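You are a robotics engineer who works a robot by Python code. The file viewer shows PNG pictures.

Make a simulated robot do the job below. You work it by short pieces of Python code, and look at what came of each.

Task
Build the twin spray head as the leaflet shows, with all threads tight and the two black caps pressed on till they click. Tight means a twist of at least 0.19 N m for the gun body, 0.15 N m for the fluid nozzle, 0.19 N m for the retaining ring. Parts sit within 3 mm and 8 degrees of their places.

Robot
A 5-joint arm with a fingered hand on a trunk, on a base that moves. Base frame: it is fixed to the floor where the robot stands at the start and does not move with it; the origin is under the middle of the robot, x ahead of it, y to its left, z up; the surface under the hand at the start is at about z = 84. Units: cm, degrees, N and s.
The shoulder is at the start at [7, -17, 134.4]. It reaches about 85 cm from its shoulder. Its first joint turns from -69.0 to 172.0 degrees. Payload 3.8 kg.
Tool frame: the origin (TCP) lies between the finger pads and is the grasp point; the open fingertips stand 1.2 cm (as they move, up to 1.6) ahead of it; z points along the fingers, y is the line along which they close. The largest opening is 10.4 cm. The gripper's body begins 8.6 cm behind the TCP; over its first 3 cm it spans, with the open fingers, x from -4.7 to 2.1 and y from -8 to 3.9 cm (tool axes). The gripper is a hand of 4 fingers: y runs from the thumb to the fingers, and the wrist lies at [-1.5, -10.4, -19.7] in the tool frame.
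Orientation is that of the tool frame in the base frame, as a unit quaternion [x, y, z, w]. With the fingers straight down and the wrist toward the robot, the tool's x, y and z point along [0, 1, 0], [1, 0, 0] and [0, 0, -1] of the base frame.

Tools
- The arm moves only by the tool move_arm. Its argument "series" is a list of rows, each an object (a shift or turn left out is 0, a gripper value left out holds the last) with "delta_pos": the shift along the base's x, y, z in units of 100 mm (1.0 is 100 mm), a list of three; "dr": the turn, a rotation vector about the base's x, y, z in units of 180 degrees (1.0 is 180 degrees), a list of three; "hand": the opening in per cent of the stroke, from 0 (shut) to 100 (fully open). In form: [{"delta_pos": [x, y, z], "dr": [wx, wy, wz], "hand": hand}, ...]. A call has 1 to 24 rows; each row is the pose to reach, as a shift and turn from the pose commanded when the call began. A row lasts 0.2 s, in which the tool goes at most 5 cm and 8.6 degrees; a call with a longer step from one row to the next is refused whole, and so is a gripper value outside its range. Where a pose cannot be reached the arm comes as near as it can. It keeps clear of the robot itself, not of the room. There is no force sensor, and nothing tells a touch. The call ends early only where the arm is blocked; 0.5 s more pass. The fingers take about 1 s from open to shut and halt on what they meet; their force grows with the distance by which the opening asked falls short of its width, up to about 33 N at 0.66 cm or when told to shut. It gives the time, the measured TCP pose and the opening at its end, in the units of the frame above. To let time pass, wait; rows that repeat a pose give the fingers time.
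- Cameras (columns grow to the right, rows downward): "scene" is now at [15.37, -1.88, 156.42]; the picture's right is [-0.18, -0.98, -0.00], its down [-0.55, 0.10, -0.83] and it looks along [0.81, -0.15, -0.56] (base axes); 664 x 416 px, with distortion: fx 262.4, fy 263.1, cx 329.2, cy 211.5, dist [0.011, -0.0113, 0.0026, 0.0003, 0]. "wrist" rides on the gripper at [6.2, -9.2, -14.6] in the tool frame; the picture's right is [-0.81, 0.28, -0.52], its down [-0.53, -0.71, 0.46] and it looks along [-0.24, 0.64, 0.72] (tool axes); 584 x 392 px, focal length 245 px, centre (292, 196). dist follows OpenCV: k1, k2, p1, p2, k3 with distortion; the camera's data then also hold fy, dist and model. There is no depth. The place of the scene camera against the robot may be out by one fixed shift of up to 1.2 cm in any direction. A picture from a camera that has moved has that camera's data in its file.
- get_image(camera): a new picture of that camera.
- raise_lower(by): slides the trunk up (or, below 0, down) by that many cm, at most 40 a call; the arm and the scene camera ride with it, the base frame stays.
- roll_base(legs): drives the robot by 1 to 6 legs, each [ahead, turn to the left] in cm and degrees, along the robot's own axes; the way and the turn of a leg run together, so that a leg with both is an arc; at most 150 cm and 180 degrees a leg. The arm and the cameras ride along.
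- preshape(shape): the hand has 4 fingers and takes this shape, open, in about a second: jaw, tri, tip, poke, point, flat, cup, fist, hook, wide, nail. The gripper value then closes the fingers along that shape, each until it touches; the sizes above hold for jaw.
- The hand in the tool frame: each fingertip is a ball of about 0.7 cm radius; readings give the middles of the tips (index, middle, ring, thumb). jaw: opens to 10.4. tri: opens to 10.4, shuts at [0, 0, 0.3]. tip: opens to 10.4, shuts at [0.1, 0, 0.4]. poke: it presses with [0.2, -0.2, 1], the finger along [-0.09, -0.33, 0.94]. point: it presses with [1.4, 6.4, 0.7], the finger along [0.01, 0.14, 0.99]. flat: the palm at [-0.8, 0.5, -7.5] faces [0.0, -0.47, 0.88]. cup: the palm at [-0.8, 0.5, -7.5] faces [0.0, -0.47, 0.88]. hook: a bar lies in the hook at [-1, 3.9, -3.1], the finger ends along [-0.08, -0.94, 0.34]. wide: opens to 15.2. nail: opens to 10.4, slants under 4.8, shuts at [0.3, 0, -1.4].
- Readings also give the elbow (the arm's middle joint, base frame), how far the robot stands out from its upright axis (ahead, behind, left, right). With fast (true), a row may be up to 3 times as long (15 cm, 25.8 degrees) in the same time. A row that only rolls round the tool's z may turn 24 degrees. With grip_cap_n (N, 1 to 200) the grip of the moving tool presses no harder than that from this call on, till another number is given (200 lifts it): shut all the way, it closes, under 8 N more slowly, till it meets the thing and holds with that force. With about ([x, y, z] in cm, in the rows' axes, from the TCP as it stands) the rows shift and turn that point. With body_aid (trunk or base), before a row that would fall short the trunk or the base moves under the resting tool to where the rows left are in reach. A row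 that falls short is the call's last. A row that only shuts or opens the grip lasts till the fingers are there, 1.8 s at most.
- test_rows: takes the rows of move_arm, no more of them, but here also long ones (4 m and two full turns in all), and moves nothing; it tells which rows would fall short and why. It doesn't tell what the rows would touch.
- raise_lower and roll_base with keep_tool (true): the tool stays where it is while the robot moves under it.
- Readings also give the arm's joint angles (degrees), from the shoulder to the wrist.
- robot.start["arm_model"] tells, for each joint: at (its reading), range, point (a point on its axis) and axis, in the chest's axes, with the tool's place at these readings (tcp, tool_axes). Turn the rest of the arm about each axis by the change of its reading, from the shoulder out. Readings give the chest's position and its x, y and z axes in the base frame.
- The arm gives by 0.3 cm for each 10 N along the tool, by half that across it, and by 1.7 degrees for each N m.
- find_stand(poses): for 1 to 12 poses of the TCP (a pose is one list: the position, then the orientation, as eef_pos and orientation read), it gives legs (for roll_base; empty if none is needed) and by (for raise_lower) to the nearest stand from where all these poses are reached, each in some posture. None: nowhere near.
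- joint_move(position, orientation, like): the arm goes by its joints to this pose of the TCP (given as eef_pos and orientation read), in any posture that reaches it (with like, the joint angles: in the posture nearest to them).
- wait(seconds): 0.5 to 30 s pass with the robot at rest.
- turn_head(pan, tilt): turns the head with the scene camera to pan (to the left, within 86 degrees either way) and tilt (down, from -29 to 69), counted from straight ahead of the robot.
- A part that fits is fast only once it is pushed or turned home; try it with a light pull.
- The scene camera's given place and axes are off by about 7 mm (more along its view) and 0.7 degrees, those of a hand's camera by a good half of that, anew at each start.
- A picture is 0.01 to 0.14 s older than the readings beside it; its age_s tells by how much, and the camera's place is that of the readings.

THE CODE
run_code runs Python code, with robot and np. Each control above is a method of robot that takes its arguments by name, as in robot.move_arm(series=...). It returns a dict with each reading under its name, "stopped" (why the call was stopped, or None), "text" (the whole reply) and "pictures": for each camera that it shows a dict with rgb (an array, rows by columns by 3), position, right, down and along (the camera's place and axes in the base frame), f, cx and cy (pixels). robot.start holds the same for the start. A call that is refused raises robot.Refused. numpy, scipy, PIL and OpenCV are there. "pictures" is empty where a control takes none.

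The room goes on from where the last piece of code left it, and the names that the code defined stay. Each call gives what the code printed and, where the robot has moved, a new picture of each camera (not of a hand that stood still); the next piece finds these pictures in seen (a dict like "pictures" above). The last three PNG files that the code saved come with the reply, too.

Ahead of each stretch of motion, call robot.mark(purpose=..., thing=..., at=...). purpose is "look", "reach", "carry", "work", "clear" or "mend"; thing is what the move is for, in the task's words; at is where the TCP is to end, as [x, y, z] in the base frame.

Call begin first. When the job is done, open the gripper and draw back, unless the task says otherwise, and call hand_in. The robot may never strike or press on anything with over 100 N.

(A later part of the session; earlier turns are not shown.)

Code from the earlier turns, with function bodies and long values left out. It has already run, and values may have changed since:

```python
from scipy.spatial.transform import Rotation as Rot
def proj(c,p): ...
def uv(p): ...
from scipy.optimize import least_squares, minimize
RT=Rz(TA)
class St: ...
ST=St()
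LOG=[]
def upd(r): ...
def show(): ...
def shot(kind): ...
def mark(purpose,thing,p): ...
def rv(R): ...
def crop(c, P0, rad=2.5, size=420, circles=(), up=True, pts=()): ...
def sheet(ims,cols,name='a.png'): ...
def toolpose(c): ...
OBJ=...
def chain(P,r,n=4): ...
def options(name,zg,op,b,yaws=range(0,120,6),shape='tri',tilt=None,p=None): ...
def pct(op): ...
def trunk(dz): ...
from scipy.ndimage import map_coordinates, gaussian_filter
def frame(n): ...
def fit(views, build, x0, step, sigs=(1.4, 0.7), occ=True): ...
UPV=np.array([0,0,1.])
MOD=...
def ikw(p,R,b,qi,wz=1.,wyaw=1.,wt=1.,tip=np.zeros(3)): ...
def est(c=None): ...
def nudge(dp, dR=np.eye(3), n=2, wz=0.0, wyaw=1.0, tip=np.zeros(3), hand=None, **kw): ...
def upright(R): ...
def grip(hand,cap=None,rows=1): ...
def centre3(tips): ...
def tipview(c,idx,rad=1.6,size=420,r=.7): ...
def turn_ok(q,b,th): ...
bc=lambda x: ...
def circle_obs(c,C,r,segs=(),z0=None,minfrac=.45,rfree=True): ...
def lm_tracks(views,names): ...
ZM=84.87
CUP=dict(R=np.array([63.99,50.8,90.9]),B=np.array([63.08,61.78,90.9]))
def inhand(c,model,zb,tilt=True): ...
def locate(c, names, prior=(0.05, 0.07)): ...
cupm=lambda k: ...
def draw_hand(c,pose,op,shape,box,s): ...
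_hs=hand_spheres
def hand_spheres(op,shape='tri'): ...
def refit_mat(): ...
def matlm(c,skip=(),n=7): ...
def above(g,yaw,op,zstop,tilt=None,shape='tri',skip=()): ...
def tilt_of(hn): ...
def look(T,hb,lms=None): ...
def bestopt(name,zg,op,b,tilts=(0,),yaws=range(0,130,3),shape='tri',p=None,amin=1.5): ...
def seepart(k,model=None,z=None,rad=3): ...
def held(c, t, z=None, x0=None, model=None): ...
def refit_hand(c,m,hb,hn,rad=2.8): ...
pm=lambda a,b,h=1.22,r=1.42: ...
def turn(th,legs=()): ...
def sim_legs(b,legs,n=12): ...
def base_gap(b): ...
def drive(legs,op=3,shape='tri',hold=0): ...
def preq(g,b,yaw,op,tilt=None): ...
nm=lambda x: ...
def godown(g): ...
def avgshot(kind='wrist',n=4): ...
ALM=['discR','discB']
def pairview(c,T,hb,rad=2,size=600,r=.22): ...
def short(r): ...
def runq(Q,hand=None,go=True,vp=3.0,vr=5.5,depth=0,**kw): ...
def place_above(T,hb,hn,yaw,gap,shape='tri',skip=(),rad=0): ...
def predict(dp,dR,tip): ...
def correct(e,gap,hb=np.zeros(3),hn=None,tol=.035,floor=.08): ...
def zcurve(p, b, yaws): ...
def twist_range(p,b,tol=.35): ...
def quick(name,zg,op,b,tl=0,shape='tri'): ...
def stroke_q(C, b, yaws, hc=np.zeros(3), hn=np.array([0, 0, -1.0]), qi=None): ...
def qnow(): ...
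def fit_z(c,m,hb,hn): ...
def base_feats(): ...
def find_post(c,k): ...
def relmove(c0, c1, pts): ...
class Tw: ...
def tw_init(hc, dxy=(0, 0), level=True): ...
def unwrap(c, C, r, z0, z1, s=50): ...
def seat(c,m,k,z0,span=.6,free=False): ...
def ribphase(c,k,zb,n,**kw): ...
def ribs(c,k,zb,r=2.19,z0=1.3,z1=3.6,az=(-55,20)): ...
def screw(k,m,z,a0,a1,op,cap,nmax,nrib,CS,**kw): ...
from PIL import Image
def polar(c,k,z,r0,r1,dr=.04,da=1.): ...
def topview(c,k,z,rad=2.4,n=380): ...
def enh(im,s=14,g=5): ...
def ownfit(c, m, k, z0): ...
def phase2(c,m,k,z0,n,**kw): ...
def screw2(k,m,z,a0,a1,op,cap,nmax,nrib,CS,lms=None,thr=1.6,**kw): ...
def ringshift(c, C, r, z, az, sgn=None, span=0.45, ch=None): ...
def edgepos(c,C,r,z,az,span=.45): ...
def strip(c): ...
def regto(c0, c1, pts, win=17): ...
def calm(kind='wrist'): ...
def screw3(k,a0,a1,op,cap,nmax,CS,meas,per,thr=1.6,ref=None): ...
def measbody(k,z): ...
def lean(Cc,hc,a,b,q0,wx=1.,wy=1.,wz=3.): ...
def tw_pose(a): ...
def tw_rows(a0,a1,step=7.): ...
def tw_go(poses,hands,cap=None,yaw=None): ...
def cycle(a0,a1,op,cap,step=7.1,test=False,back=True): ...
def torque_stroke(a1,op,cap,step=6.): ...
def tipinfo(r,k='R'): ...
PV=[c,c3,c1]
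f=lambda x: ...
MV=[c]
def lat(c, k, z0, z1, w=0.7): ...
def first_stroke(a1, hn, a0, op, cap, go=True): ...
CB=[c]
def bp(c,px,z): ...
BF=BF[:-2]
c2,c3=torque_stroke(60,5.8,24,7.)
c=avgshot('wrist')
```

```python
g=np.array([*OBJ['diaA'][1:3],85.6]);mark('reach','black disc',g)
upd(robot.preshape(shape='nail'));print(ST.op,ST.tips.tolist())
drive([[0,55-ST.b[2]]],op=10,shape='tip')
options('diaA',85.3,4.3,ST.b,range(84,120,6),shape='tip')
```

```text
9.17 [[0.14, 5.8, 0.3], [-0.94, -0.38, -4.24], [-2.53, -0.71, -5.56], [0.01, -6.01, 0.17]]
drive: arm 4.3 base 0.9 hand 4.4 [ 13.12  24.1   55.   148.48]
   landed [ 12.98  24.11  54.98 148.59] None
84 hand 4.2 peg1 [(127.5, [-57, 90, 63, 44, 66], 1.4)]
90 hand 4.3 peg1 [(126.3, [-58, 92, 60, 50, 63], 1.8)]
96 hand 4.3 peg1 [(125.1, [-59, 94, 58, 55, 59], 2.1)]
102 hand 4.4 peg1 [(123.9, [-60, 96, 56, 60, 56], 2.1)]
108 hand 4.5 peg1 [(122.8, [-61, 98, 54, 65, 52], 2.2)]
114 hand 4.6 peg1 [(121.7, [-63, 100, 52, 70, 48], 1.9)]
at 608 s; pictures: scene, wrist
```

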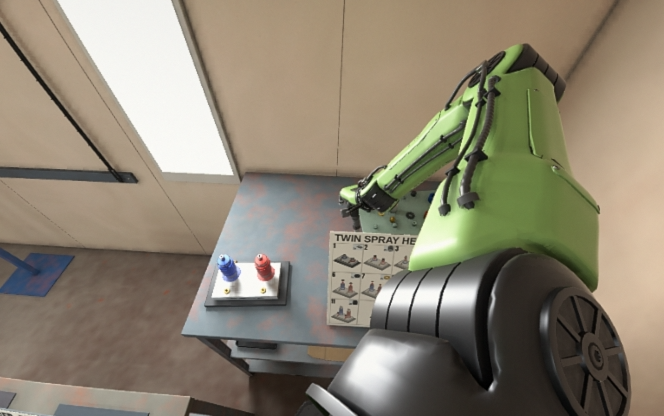

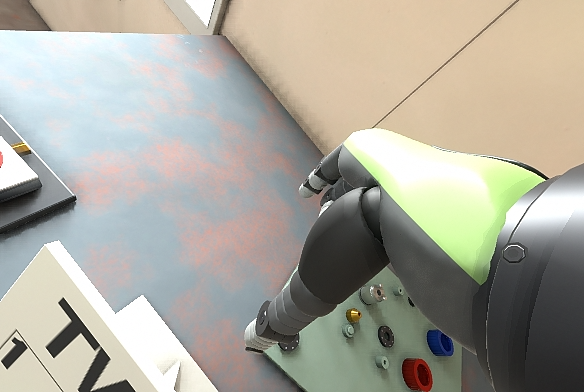

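```python
above(np.array([*OBJ['diaA'][1:3],85.3]),98,4.3,89.0,shape='tip',skip=['diaA'])
print(ST.op,ST.tips.tolist())
c,x=seepart('diaA',rad=4)
Image.fromarray(c['rgb'][130:360,150:420]).resize((1080,920),Image.BICUBIC).save('c2.png')
```

```text
trunk 124.7 [-59.18  94.38  57.55  56.78  58.1 ] arm clear 2.1 hand (np.float64(4.337186598377107), 'peg1')
t 617.2 p [79.58 13.93 88.91] yaw 97.7 z-axis [-0.17  0.19] q [-59.1  94.3  57.2  57.1  58.2] b [ 12.99  24.23  54.97 128.31] op 4.43 stop None
4.43 [[0.07, 2.85, -1.4], [-0.97, -0.32, -4.61], [-2.5, -0.69, -5.46], [0.05, -3.01, -1.51]]
3 [ 0.15  0.13 -0.    0.04 -0.    0.1 ] tcp [79.69 13.97 88.99] diaA [79.52 14.06] map [79.51 14.07] score 1.60
at 617 s; pictures: scene, wrist, c1.png, c2.png
```

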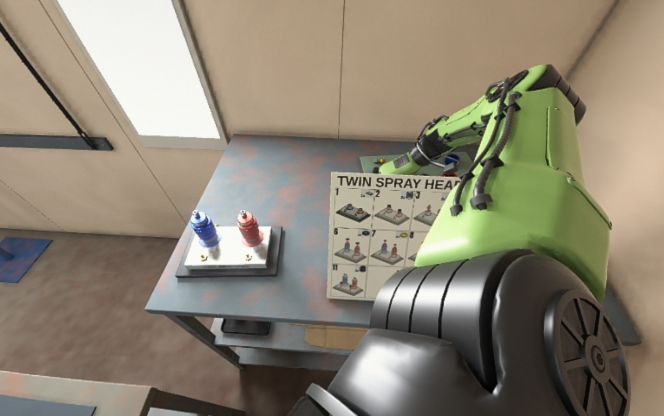

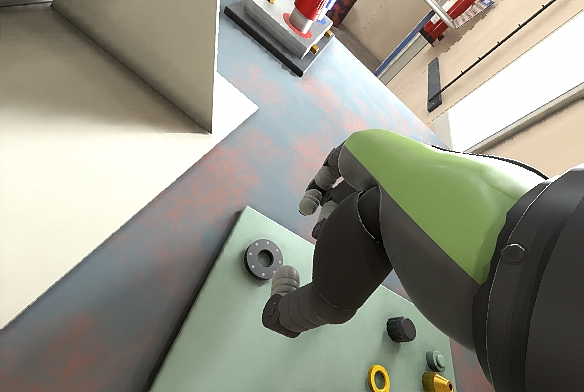

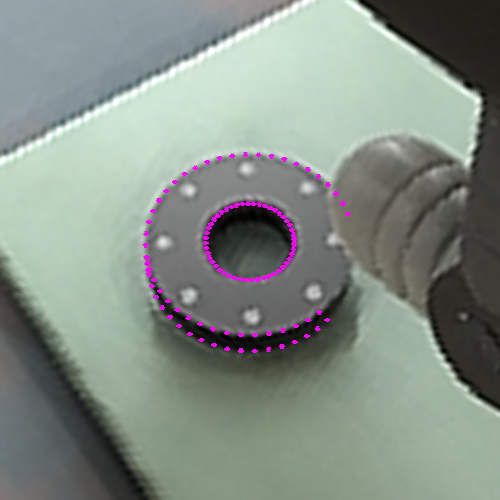

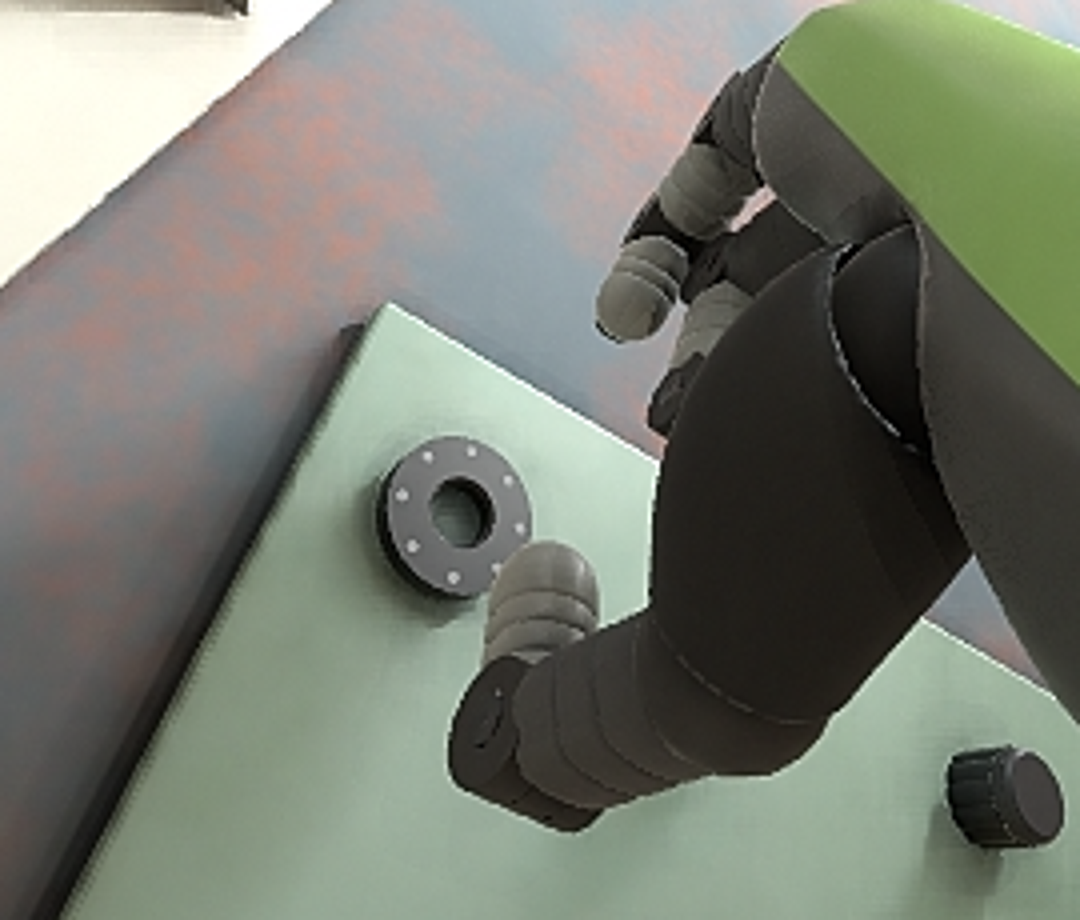

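```python
MV.append(c);cz=avgshot('wrist',6);p,R=toolpose(cz)
def ballc(cz,P,r=.7):
    d=P-uv(cz['position']);return (P,r,d/np.linalg.norm(d))
ims=[]
for i in (0,3):
    P=p+R@ST.tips[i];ims.append(crop(cz,P,2.2,600,[ballc(cz,P)],pts=[P,P+R@[0,0,.7],P+R@[0,0,1.],P+R@[0,-.7*np.sign(ST.tips[i][1]),.7]]))
ims=[np.clip(255*(im/255.)**.6,0,255).astype(np.uint8) for im in ims]
sheet(ims,2,'a.png')
```

```text
at 617 s; pictures: a.png
```

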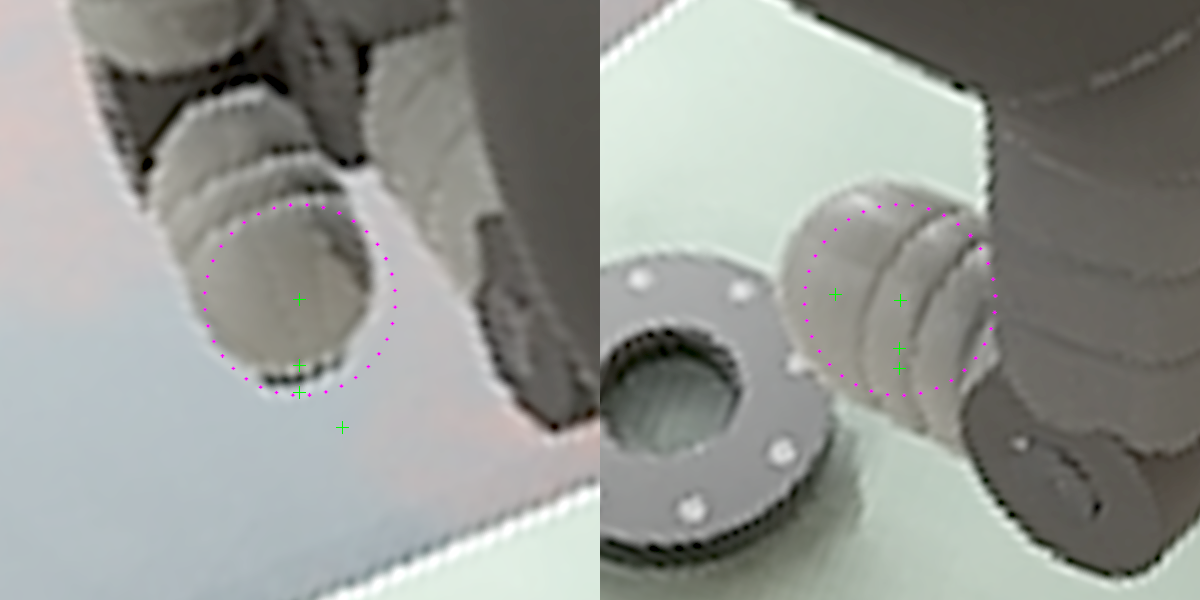

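```python
g=np.r_[x,ZM-.6]-ST.Re@np.array([.1,-.03,0]);t0=ST.tips.copy();z0=(ST.pe[2],ST.p[2],ST.b[3]);godown(g)
c=shot('wrist');r=locate(c,matlm(c,['diaA']));est(c);print(r[0],r[1],ST.pe,g,ST.tips[[0,3]].tolist(),z0,ST.b[3])
hb,hn,xx,s=held(c,'dia',x0=x);print(hb,xx,s)
Image.fromarray(c['rgb'][130:360,150:420]).resize((1080,920),Image.BICUBIC).save('c2.png')
```

```text
t 618.8 p [79.45 14.13 84.33] yaw 97.7 z-axis [-0.17  0.19] q [-59.1  94.3  57.6  56.8  58.3] b [ 13.05  24.21  54.97 123.59] op 4.43 stop None
[] [0. 0. 0. 0. 0. 0.] [79.43 14.12 84.29] [79.61 14.11 84.27] [[0.07, 2.85, -1.4], [0.05, -3.01, -1.51]] (np.float64(88.9859073282463), np.float64(88.91), np.float64(128.31)) 123.59
[ 0.08  0.01 -0.58] [79.34 14.12] 1.3473455697510603
at 619 s; pictures: scene, wrist, c2.png
```

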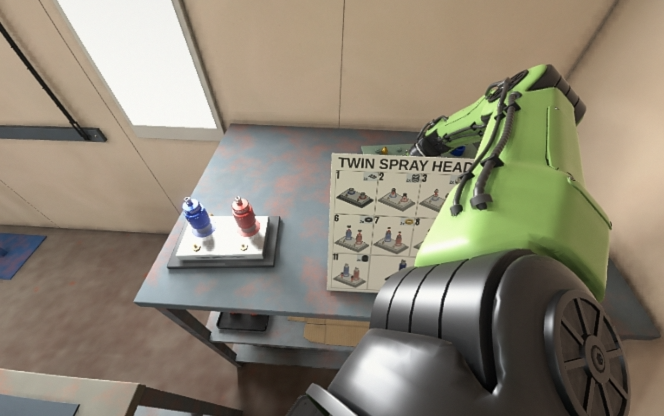

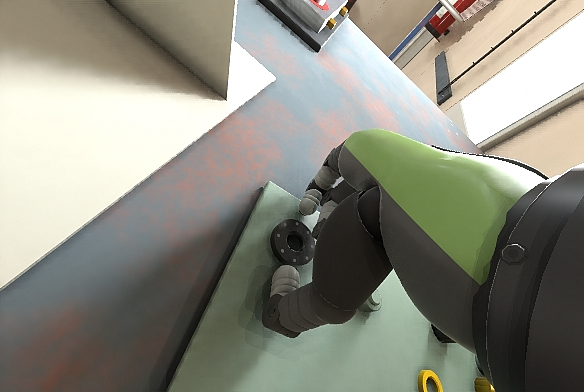

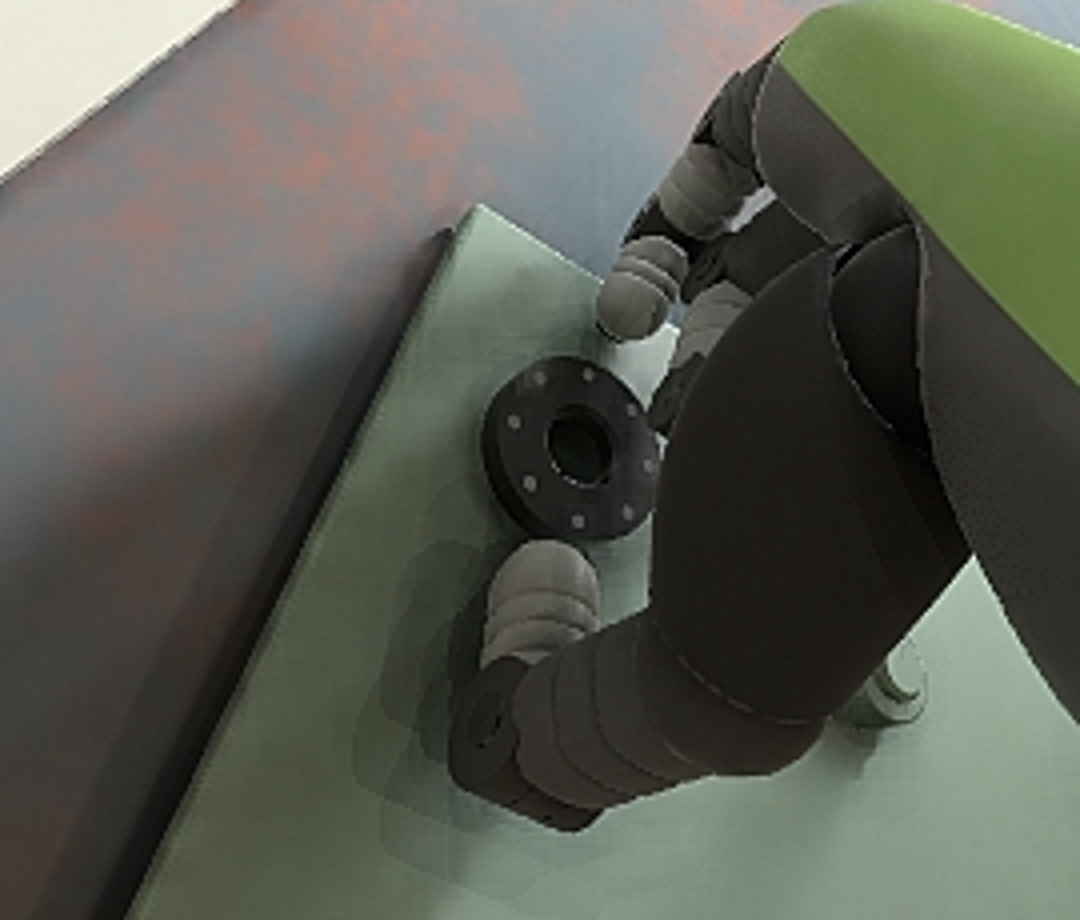

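```python
cprev=c;trunk(-.25);c=shot('wrist');est(c);print(ST.pe,ST.tips[[0,3]].tolist(),ST.op)
hb,hn,xx,s=held(c,'dia',x0=xx);print(hb,xx,s)
MF=[np.r_[OBJ['washB'][1:3],ZM+.4],np.r_[OBJ['nozA'][1:3],ZM+1],bp(cprev,(269,181),ZM),np.r_[xx+[-1.1,0],ZM+.56],bp(cprev,(275,79),84.),bp(cprev,(318,52),84.9)]
print(relmove(cprev,c,MF))
```

```text
[79.48 14.13 84.17] [[0.07, 2.85, -1.4], [0.05, -3.01, -1.51]] 4.39
[ 0.03  0.01 -0.61] [79.43 14.05] 1.342463071930225
(array([-0.03,  0.06, -0.14]), np.float64(0.14238503742245712))
at 619 s; pictures: scene, wrist
```

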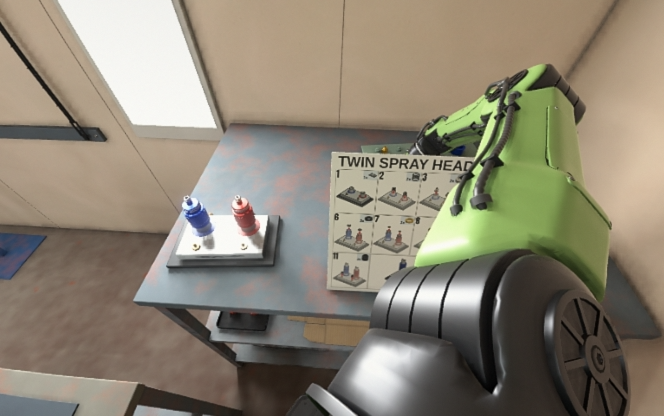

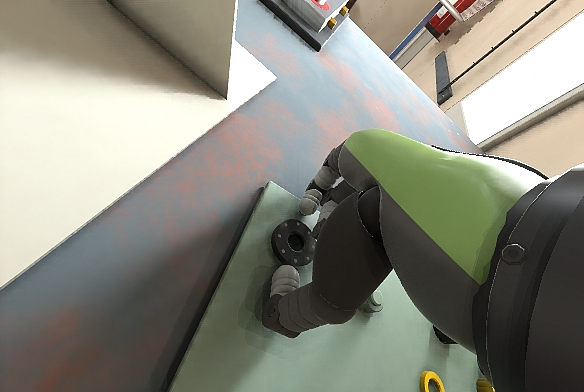

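```python
print(ST.b[3],[r['time_s'] for r in LOG[-3:]]);cprev=c;trunk(-.2);c=shot('wrist');est(c);print(ST.pe,ST.tips[[0,3]].tolist(),ST.op,ST.b[3],ST.r['time_s'])
print(relmove(cprev,c,MF))
```

```text
123.41 [617.6, 618.8, 619.4]
[79.49 14.15 84.13] [[0.07, 2.85, -1.4], [0.05, -3.01, -1.51]] 4.39 123.11 620.0
(array([-0.01,  0.01, -0.05]), np.float64(0.18306603668816024))
at 620 s; pictures: scene, wrist
```

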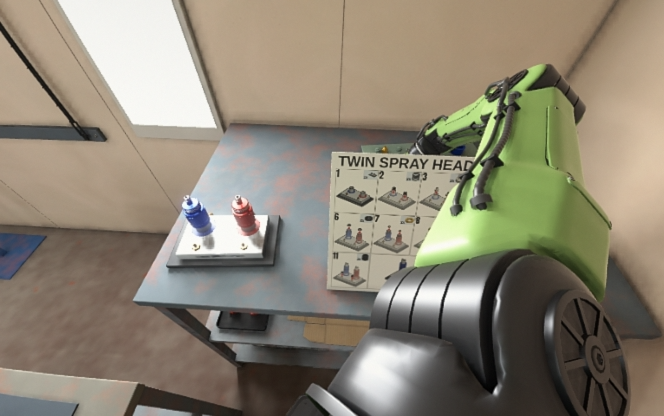

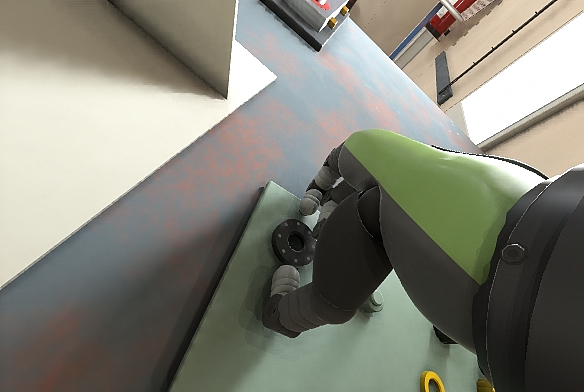

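```python
trunk(.17);grip(0,5);c=shot('wrist');est(c);print(ST.pe,ST.tips[[0,3]].tolist(),ST.op,ST.b[3],ST.r['time_s'])
hb,hn,xx,s=held(c,'dia',x0=xx);print(hb,xx,s)
Image.fromarray(c['rgb'][130:360,150:420]).resize((1080,920),Image.BICUBIC).save('c2.png')
```

```text
[79.44 14.16 84.14] [[0.15, 2.05, -1.34], [0.21, -2.42, -1.48]] 3.2 123.57 621.5
[ 0.    0.08 -0.63] [79.41 14.15] 1.2027281429197325
at 622 s; pictures: scene, wrist, c2.png
```

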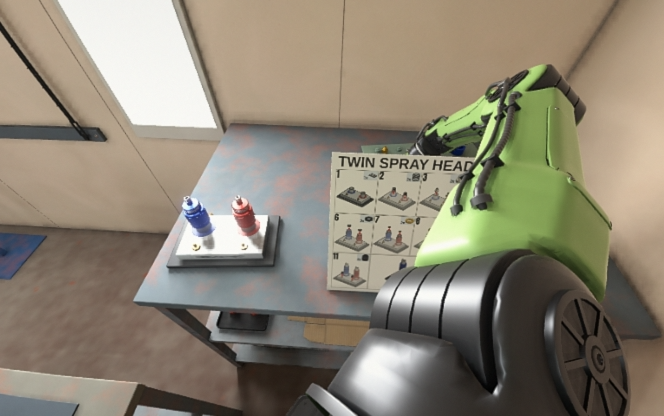

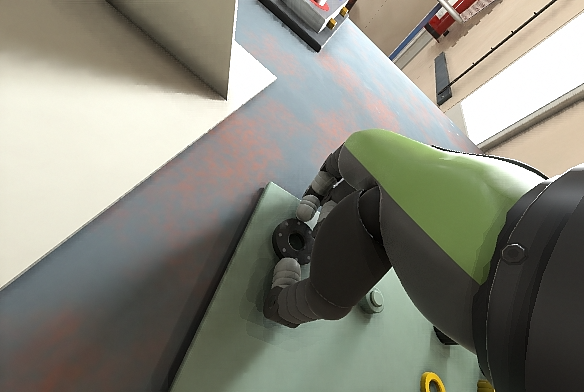

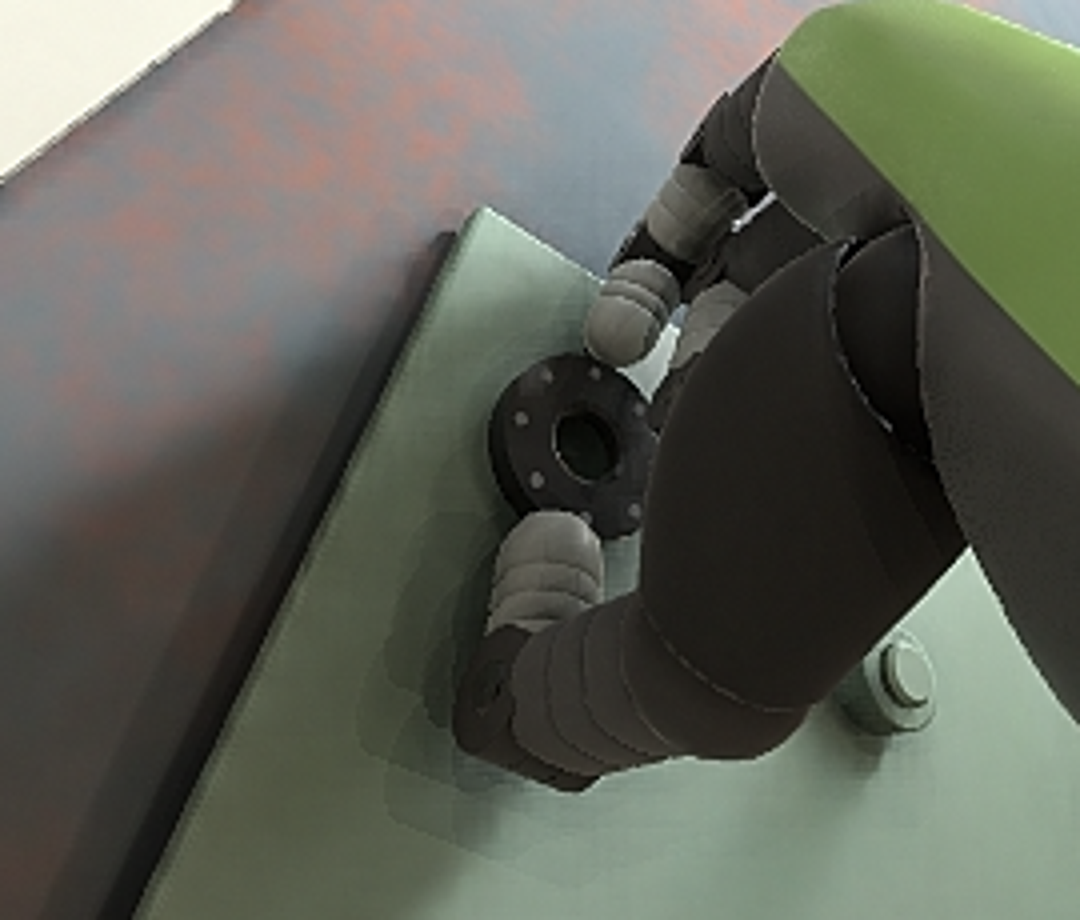

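```python
mark('carry','black disc',np.r_[CUP['B'][:2],96.0])
trunk(2.5);c=shot('wrist');est(c);print(ST.pe,ST.tips[[0,3]].tolist(),ST.op)
_hs0=_hs
def _hs(op,shape='tri'):
    if shape!='nail': return _hs0(op,shape)
    a=op/2+.78
    S=chain([(.12,a-.1,-1.38),(.3,a+1.3,-2.5),(.8,a+1.7,-4.6),(1.3,3,-7.3)],[.68,.8,.95,1.1])
    S+=chain([(-1,-.4,-4.6),(-1,.6,-3.6),(-1,3,-4.2),(-1.1,3.3,-7.7)],[.72,.8,.95,1.1])
    S+=chain([(.15,-a-.05,-1.48),(.1,-a-1.9,-2.4),(.3,-a-1.3,-5.8),(.3,-2.8,-9)],[.75,.85,1.2,1.5])
    S+=chain([(-2.5,-.7,-5.4),(-2.7,.3,-3.8),(-3,2.8,-4.3),(-3.4,2.5,-7)],[.72,.8,.95,1.1])
    S+=[np.array([x,y,-8.9+.52*y,1.2]) for x in (-3.4,-1.1,1.2) for y in (-4,-2,0,2)]
    return np.array(S)
def hand_occ(c,Pt,grow=.12):
    if 'st' not in c: return np.zeros(len(Pt),bool)
    st=c['st'];tips=st['tips'];shape='tri' if tips[1,2]>-2 else ('nail' if tips[0,2]<-.8 else 'tip')
    p,R=(toolpose(c) if c['kind']=='wrist' else (uv(st['p']),RT.T@st['R']))
    S=hand_spheres((tips[0,1]-tips[3,1])-1.56,shape);S=S[S[:,2]>-9.5];X=p+S[:,:3]@R.T;o=uv(c['position'])
    d=Pt-o;L=np.linalg.norm(d,axis=1);d/=L[:,None];t=d@(X-o).T;d2=((X-o)**2).sum(1)[None]-t**2
    return ((d2<(S[:,3]+grow)**2)&(t<L[:,None]+.3)).any(1)
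x,ims=refit_hand(c,MOD['dia'],np.array([0,.08,-.68]),np.array([0,0,-1.]),2.8);sheet(ims,2,'c1.png')
Image.fromarray(c['rgb'][130:360,150:420]).resize((1080,920),Image.BICUBIC).save('c2.png')
```

```text
[79.52 13.93 86.36] [[0.3, 1.95, -1.3], [0.17, -2.31, -1.35]] 2.61
in hand: was [0.   0.08 0.   0.  ] free [ 0.11 -0.07 -0.01  0.06] 1.78 no tilt [0.1 0. ] 1.79
at 623 s; pictures: scene, wrist, c1.png, c2.png
```

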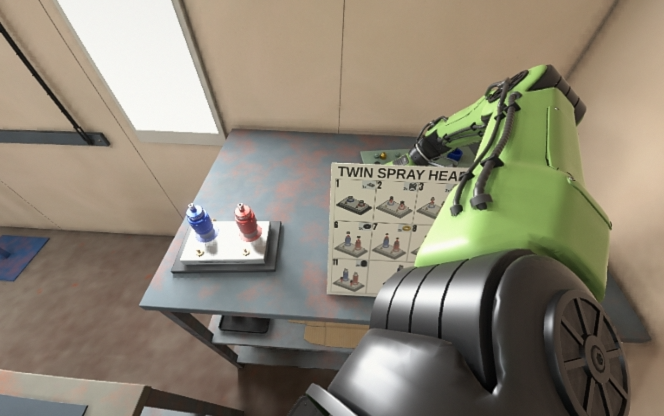

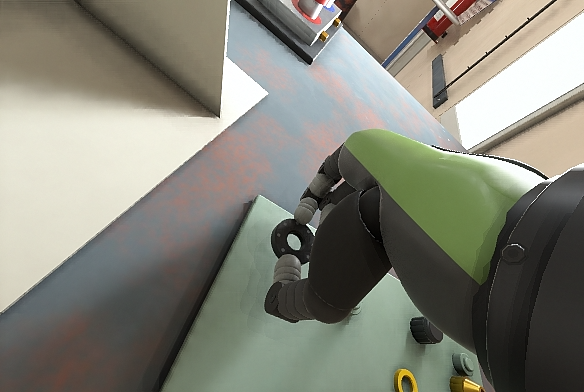

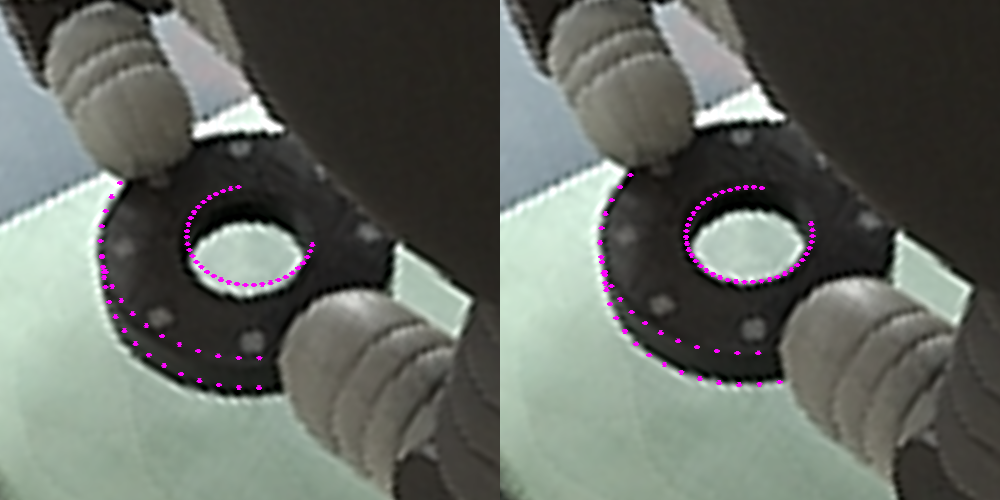

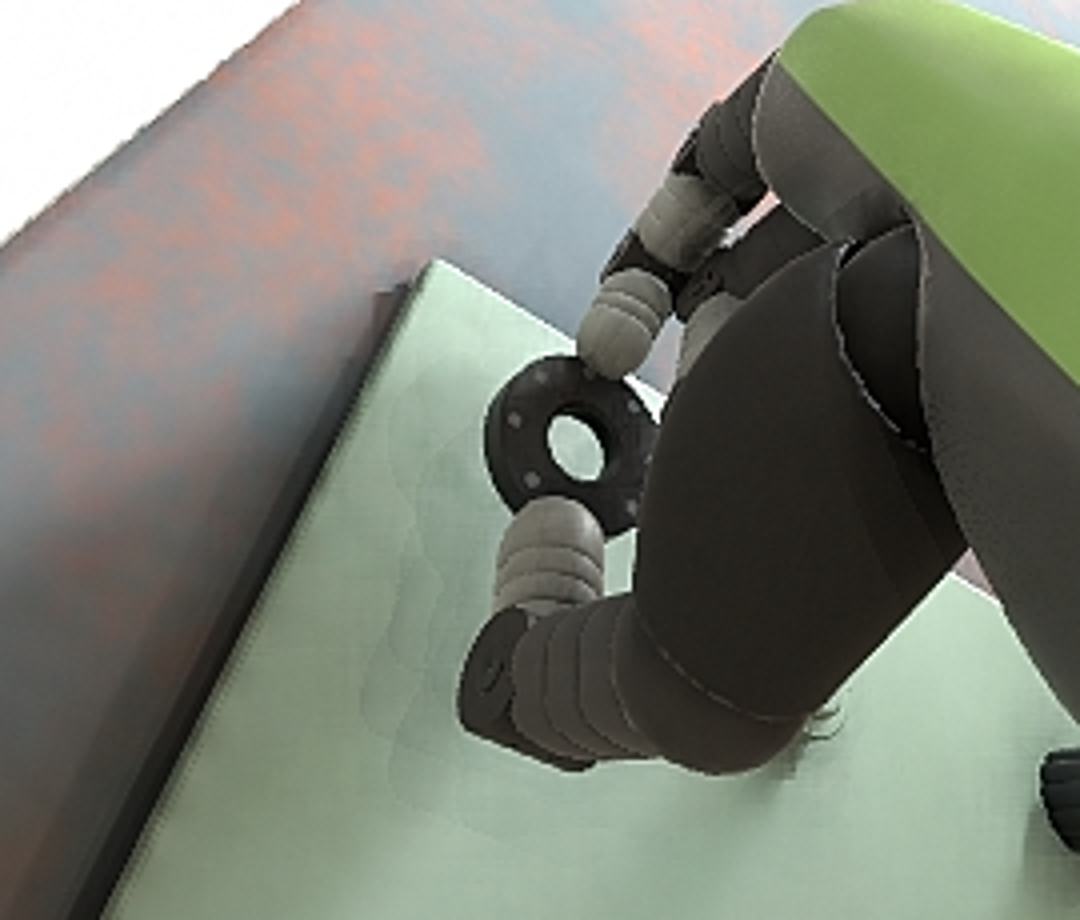

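```python
OBJ.pop('diaA');hb=np.array([.09,.015,-.655]);hn=np.array([0,0,-1.])
ZST=98.29;ZNK=96.21
trunk(148.3-ST.b[3])
drive([[0,91-ST.b[2]]],op=2.7,shape='nail')
T=np.r_[CUP['B'][:2],ZST]
place_above(T,hb,hn,90,1.2,shape='nail',rad=1.7)
c,e=look(T,hb);print(ST.tips[[0,3]].tolist(),ST.op)
x,ims=refit_hand(c,MOD['dia'],hb,hn,3.2);sheet(ims,2,'c1.png')
```

```text
drive: arm 12.0 base 1.0 hand 13.8 [ 13.01  24.16  91.   148.31]
   landed [ 12.93  24.19  91.22 148.42] None
trunk 142.4 [-53.01  90.26  93.16  -3.88  91.23] arm clear 14.6
t 632.2 p [63.09 61.72 99.  ] yaw 90.1 z-axis [-0.22 -0.04] q [-53.   90.2  93.1  -3.6  91.2] b [ 12.93  24.13  91.2  143.61] op 2.62 stop None
['discB'] [ 0.05 -0.04  0.01 -0.03 -0.04 -0.02] res 0.06 err [-0.01 -0.06  1.38]
[[0.23, 2.01, -1.4], [0.2, -2.29, -1.42]] 2.62
in hand: was [0.09 0.01 0.   0.  ] free [0.06 0.02 0.11 0.01] 1.62 no tilt [ 0.12 -0.01] 1.52
at 632 s; pictures: scene, wrist, c1.png
```

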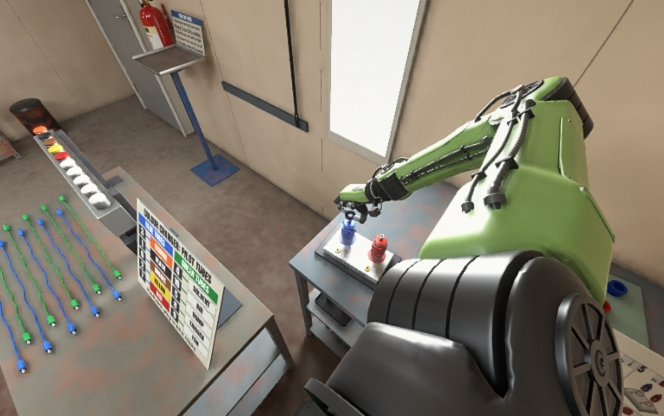

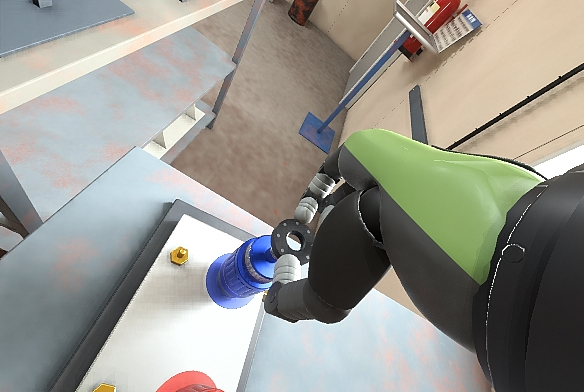

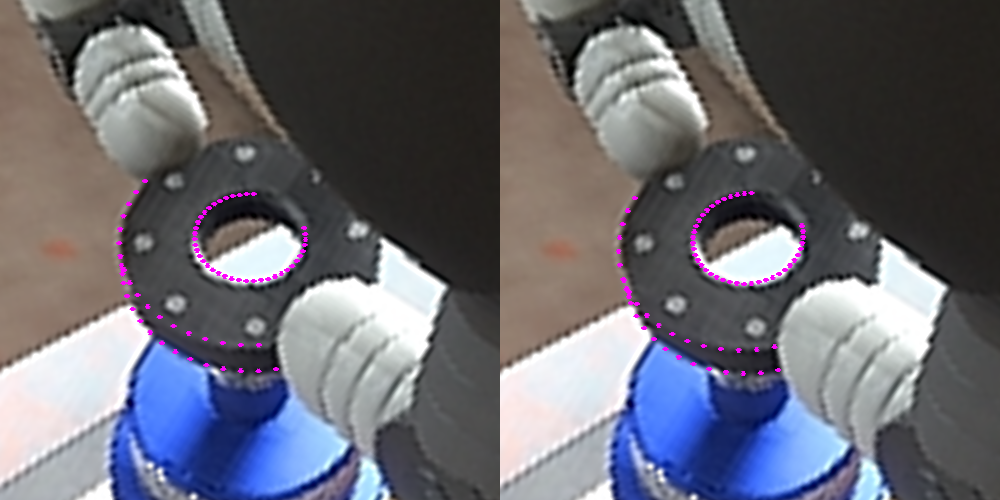

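```python
def dots(c,C,n=UPV,rd=1.25):
    Rm=frame(np.array(n,float));a=np.radians(np.arange(0,360,1.5));Pt=C+(np.c_[np.cos(a),np.sin(a),0*a]*rd)@Rm.T;g=c['rgb'].astype(float).mean(2)
    from scipy.ndimage import map_coordinates
    h=gaussian_filter(g,.8)-gaussian_filter(g,2.);u=proj(c,Pt@RT.T);v=map_coordinates(h,u[:,::-1].T,order=1);v[hand_occ(c,Pt,-.05)]=0;v=np.clip(v,0,None)
    ph=np.angle((np.sqrt(v)*np.exp(8j*a)).sum())/8;A=ph+np.arange(8)*np.pi/4;P8=C+(np.c_[np.cos(A),np.sin(A),0*A]*rd)@Rm.T;out=[]
    for i,(P,u) in enumerate(zip(P8,proj(c,P8@RT.T))):
        if hand_occ(c,P[None],-.02)[0]: continue
        for it in range(6):
            Y,X=np.mgrid[int(u[1])-4:int(u[1])+6,int(u[0])-4:int(u[0])+6];r2=(X-u[0])**2+(Y-u[1])**2;bg=np.median(g[Y,X][(r2>5)&(r2<12)]);w=np.clip(g[Y,X]-bg,0,None)*np.exp(-(r2/5.5)**2);u=np.array([(w*X).sum(),(w*Y).sum()])/w.sum()
        out.append((i,u))
    return ph,out
def dotfit(c,C,fix,rd=1.25,tilt=True):
    ph,o=dots(c,C,UPV,rd);I=np.array([i for i,_ in o]);U=np.array([u for _,u in o])
    def f(x):
        z,r=(C[2],x[2]) if fix=='z' else (x[2],rd);n=np.array([x[4],x[5],1.]);Rm=Rot.from_rotvec(np.cross(UPV,n/np.linalg.norm(n))).as_matrix()@frame(UPV);A=x[3]+I*np.pi/4
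        return np.r_[(proj(c,(np.r_[x[:2],z]+(np.c_[np.cos(A),np.sin(A),0*A]*r)@Rm.T)@RT.T)-U).ravel(),x[4:]*(.01 if tilt else 1e3)]
    s=least_squares(f,[*C[:2],rd if fix=='z' else C[2],ph,0,0],loss='soft_l1',f_scale=.1);return s.x,len(I),np.abs(s.fun[:-2]).max()
print(dotfit(MV[-1],np.r_[79.52,14.06,ZM+.56],'z',tilt=False),dotfit(MV[-1],np.r_[79.52,14.06,ZM+.56],'z'))
rd=dotfit(MV[-1],np.r_[79.52,14.06,ZM+.56],'z',tilt=False)[0][2]
for i in range(3):
    cc=avgshot('wrist',3);locate(cc,ALM);p,R=toolpose(cc);x,n,res=dotfit(cc,p+R@hb+[0,0,.56],'r',rd);print(x.round(3),n,round(res,2),'tool',(R.T@(x[:3]-[0,0,.56]-p)).round(3))
```

```text
(array([79.52, 14.08,  1.36,  0.38,  0.  , -0.  ]), 8, np.float64(0.13222524734914032)) (array([79.52, 14.08,  1.36,  0.38,  0.  , -0.01]), 8, np.float64(0.08516296352337349))
[ 63.12  61.79 100.13   0.24  -0.06  -0.01] 5 0.06 tool [ 0.04  0.08 -0.56]
[ 63.12  61.79 100.14   0.24  -0.06  -0.01] 5 0.05 tool [ 0.04  0.08 -0.56]
[ 63.12  61.79 100.13   0.24  -0.06  -0.01] 5 0.05 tool [ 0.04  0.08 -0.56]
at 632 s; pictures: none, as the robot has not moved
```

```python
RDOT=rd
def bodyxy(c,k,extra=None,zb=89.79):
    m=MOD['body'];x,s=fit([c],lambda x:(m[0],m[1],np.r_[x,zb],UPV),CUP[k][:2],.04,sigs=(1.,.7));return (x-CUP[k][:2]).round(3),round(s,2)
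print(bodyxy(cc,'B'))
hb=np.array([.06,.05,-.6]);e=toolpose(cc)[0]+toolpose(cc)[1]@hb-T;print(e)
trunk(.2-e[2]);c,e=look(T,hb);print(bodyxy(c,'B'))
p,R=toolpose(c);x,n,res=dotfit(c,p+R@hb+[0,0,.56],'r',rd);print(x.round(3),n,round(res,2),'tool',(R.T@(x[:3]-[0,0,.56]-p)).round(3))
sheet([crop(c,T,2.5,700,[(T,.59),(T-[0,0,2.08],.59),(T-[0,0,2.08],1.77)])],1,'c1.png')
```

```text
(array([-0.01,  0.03]), np.float64(1.24))
[ 0.02 -0.02  1.32]
['discB'] [ 0.02 -0.05 -0.   -0.03 -0.01 -0.01] res 0.06 err [0.12 0.   0.04]
(array([0.02, 0.02]), np.float64(1.26))
[63.22 61.81 98.85  0.24 -0.05 -0.01] 5 0.04 tool [ 0.04  0.08 -0.56]
at 633 s; pictures: scene, wrist, c1.png
```

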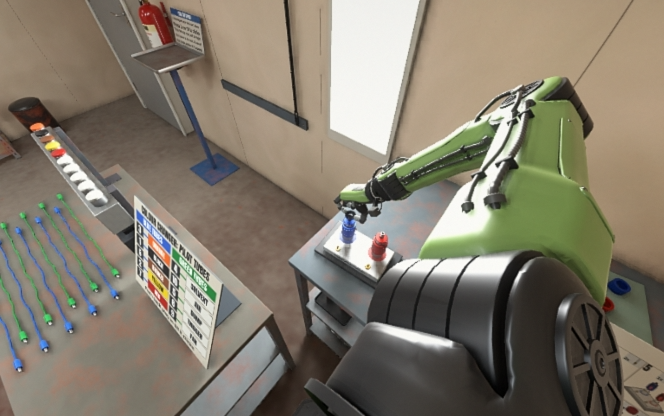

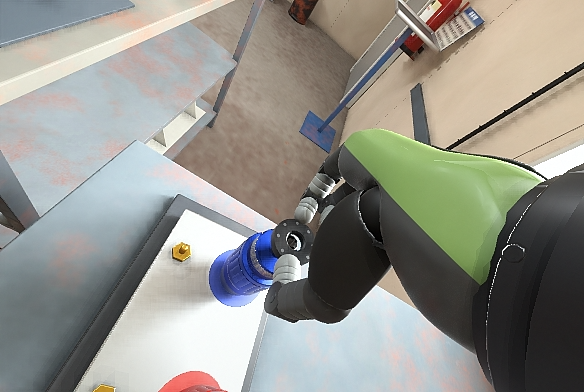

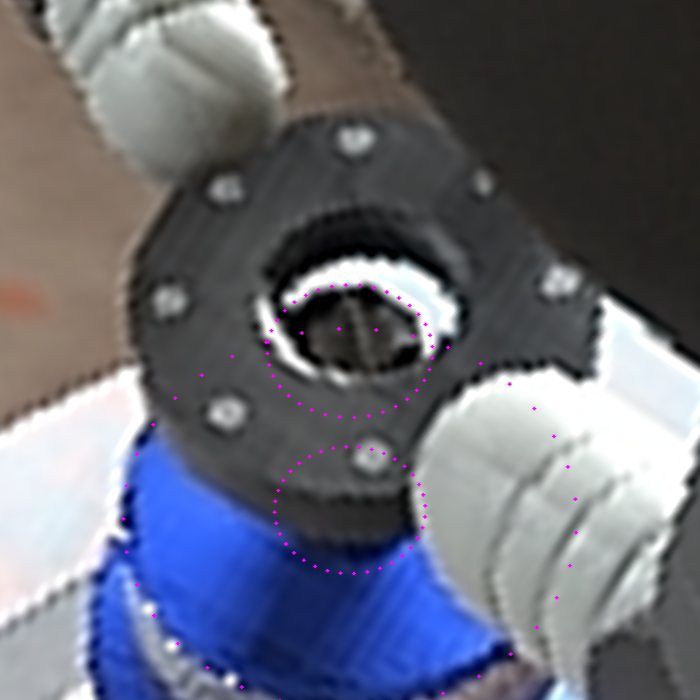

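```python
d,_=nudge([-.12,-.01,0],n=1,tip=hb,wz=1,wyaw=.1);print(d)
c,e=look(T,hb);print(bodyxy(c,'B'))
p,R=toolpose(c);x,n,res=dotfit(c,p+R@hb+[0,0,.56],'r',rd);print(x.round(3),n,round(res,2),'tool',(R.T@(x[:3]-[0,0,.56]-p)).round(3))
sheet([crop(c,T,2.5,700,[(T,.59),(T-[0,0,2.08],.59),(T-[0,0,2.08],1.77)])],1,'c1.png')
```

```text
[-0.12 -0.01 -0.  ]
['discB'] [ 0.04  0.02  0.02  0.02 -0.03 -0.  ] res 0.05 err [-0.01 -0.02  0.07]
(array([0.  , 0.02]), np.float64(1.26))
[63.09 61.79 98.87  0.24 -0.06 -0.01] 5 0.05 tool [ 0.04  0.08 -0.56]
at 634 s; pictures: scene, wrist, c1.png
```

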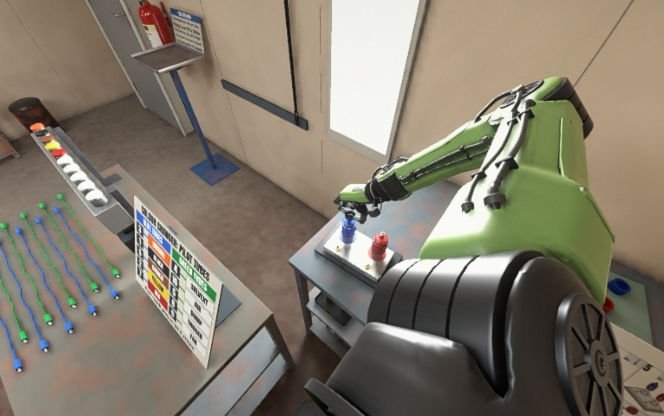

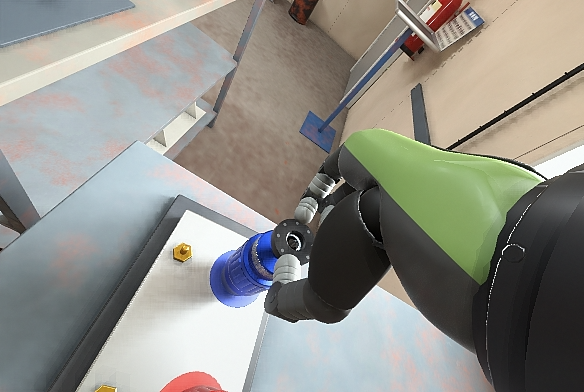

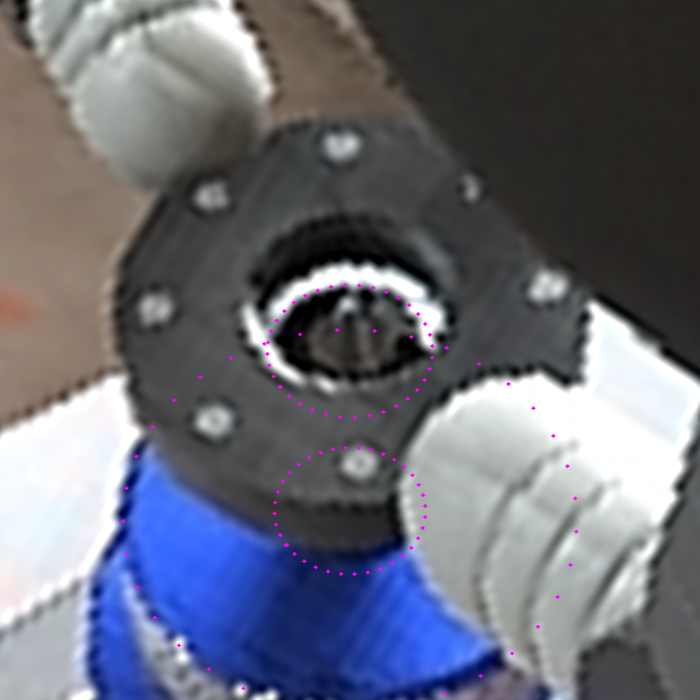

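```python
trunk(-1.65)
c,e=look(T,hb);print(ST.op,ST.tips[[0,1,3]].tolist())
try:
    p,R=toolpose(c);x,n,res=dotfit(c,p+R@hb+[0,0,.56],'r',rd);print(x.round(3),n,round(res,2),'tool',(R.T@(x[:3]-[0,0,.56]-p)).round(3))
except Exception as ex: print(ex)
sheet([crop(c,T-[0,0,1],3,700,[(T,.59),(T-[0,0,2.08],1.77)])],1,'c1.png')
```

```text
['discB'] [ 0.01  0.03  0.01  0.02 -0.01  0.01] res 0.04 err [-0.04 -0.01 -1.63]
2.67 [[0.23, 2.01, -1.4], [-0.87, -0.27, -5.76], [0.22, -2.17, -1.43]]
[63.06 61.69 97.31  0.24 -0.1  -0.02] 5 0.73 tool [ 0.04 -0.03 -0.68]
at 634 s; pictures: scene, wrist, c1.png
```

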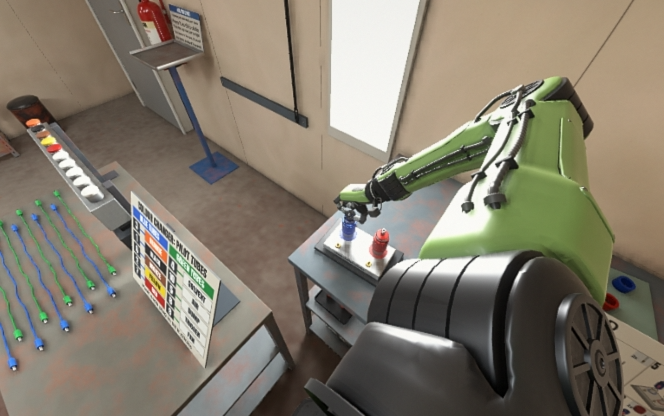

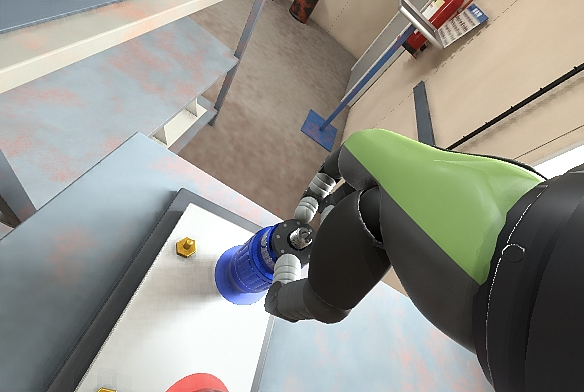

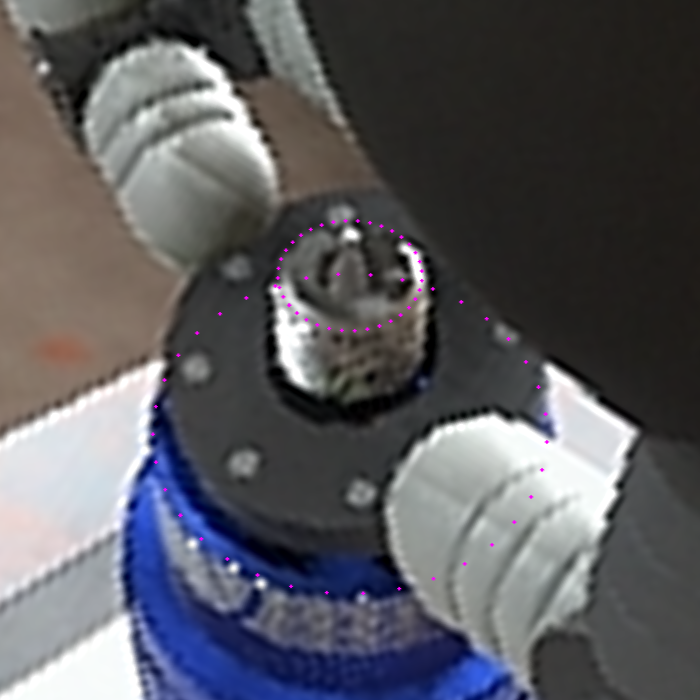

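```python
trunk(-.35)
mark('clear','black disc',ST.p+[0,0,148.3-ST.b[3]])
grip(pct(4.3));print(ST.op,ST.tips[[0,3]].tolist())
trunk(148.3-ST.b[3]);show()
c=avgshot('wrist');print(locate(c,ALM));PV.append(c)
print(dotfit(c,np.r_[CUP['B'][:2],ZNK+.56],'r',rd),seat(c,MOD['dia'],'B',ZNK))
sheet([crop(c,T-[0,0,1.5],3,700,[(T,.59),(T-[0,0,2.08],1.77),(T-[0,0,2.08-.56],1.65)])],1,'c1.png')
```

```text
4.33 [[0.07, 2.98, -1.41], [0.05, -2.94, -1.49]]
t 637.6 p [ 63.05  61.69 103.6 ] yaw 90.1 z-axis [-0.22 -0.04] q [-53.   90.2  93.5  -4.   91.2] b [ 13.05  24.31  91.2  148.27] op 4.33 stop None
(['discR', 'discB'], array([-0.07, -0.06,  0.04, -0.05,  0.04,  0.01]), array([-0.  ,  0.25, -0.03, -0.44]))
(array([63.15, 61.76, 96.79,  0.34,  0.02,  0.02]), 8, np.float64(0.6193637454530858)) (np.float64(96.238), np.float64(1.2))
at 638 s; pictures: scene, wrist, c1.png
```

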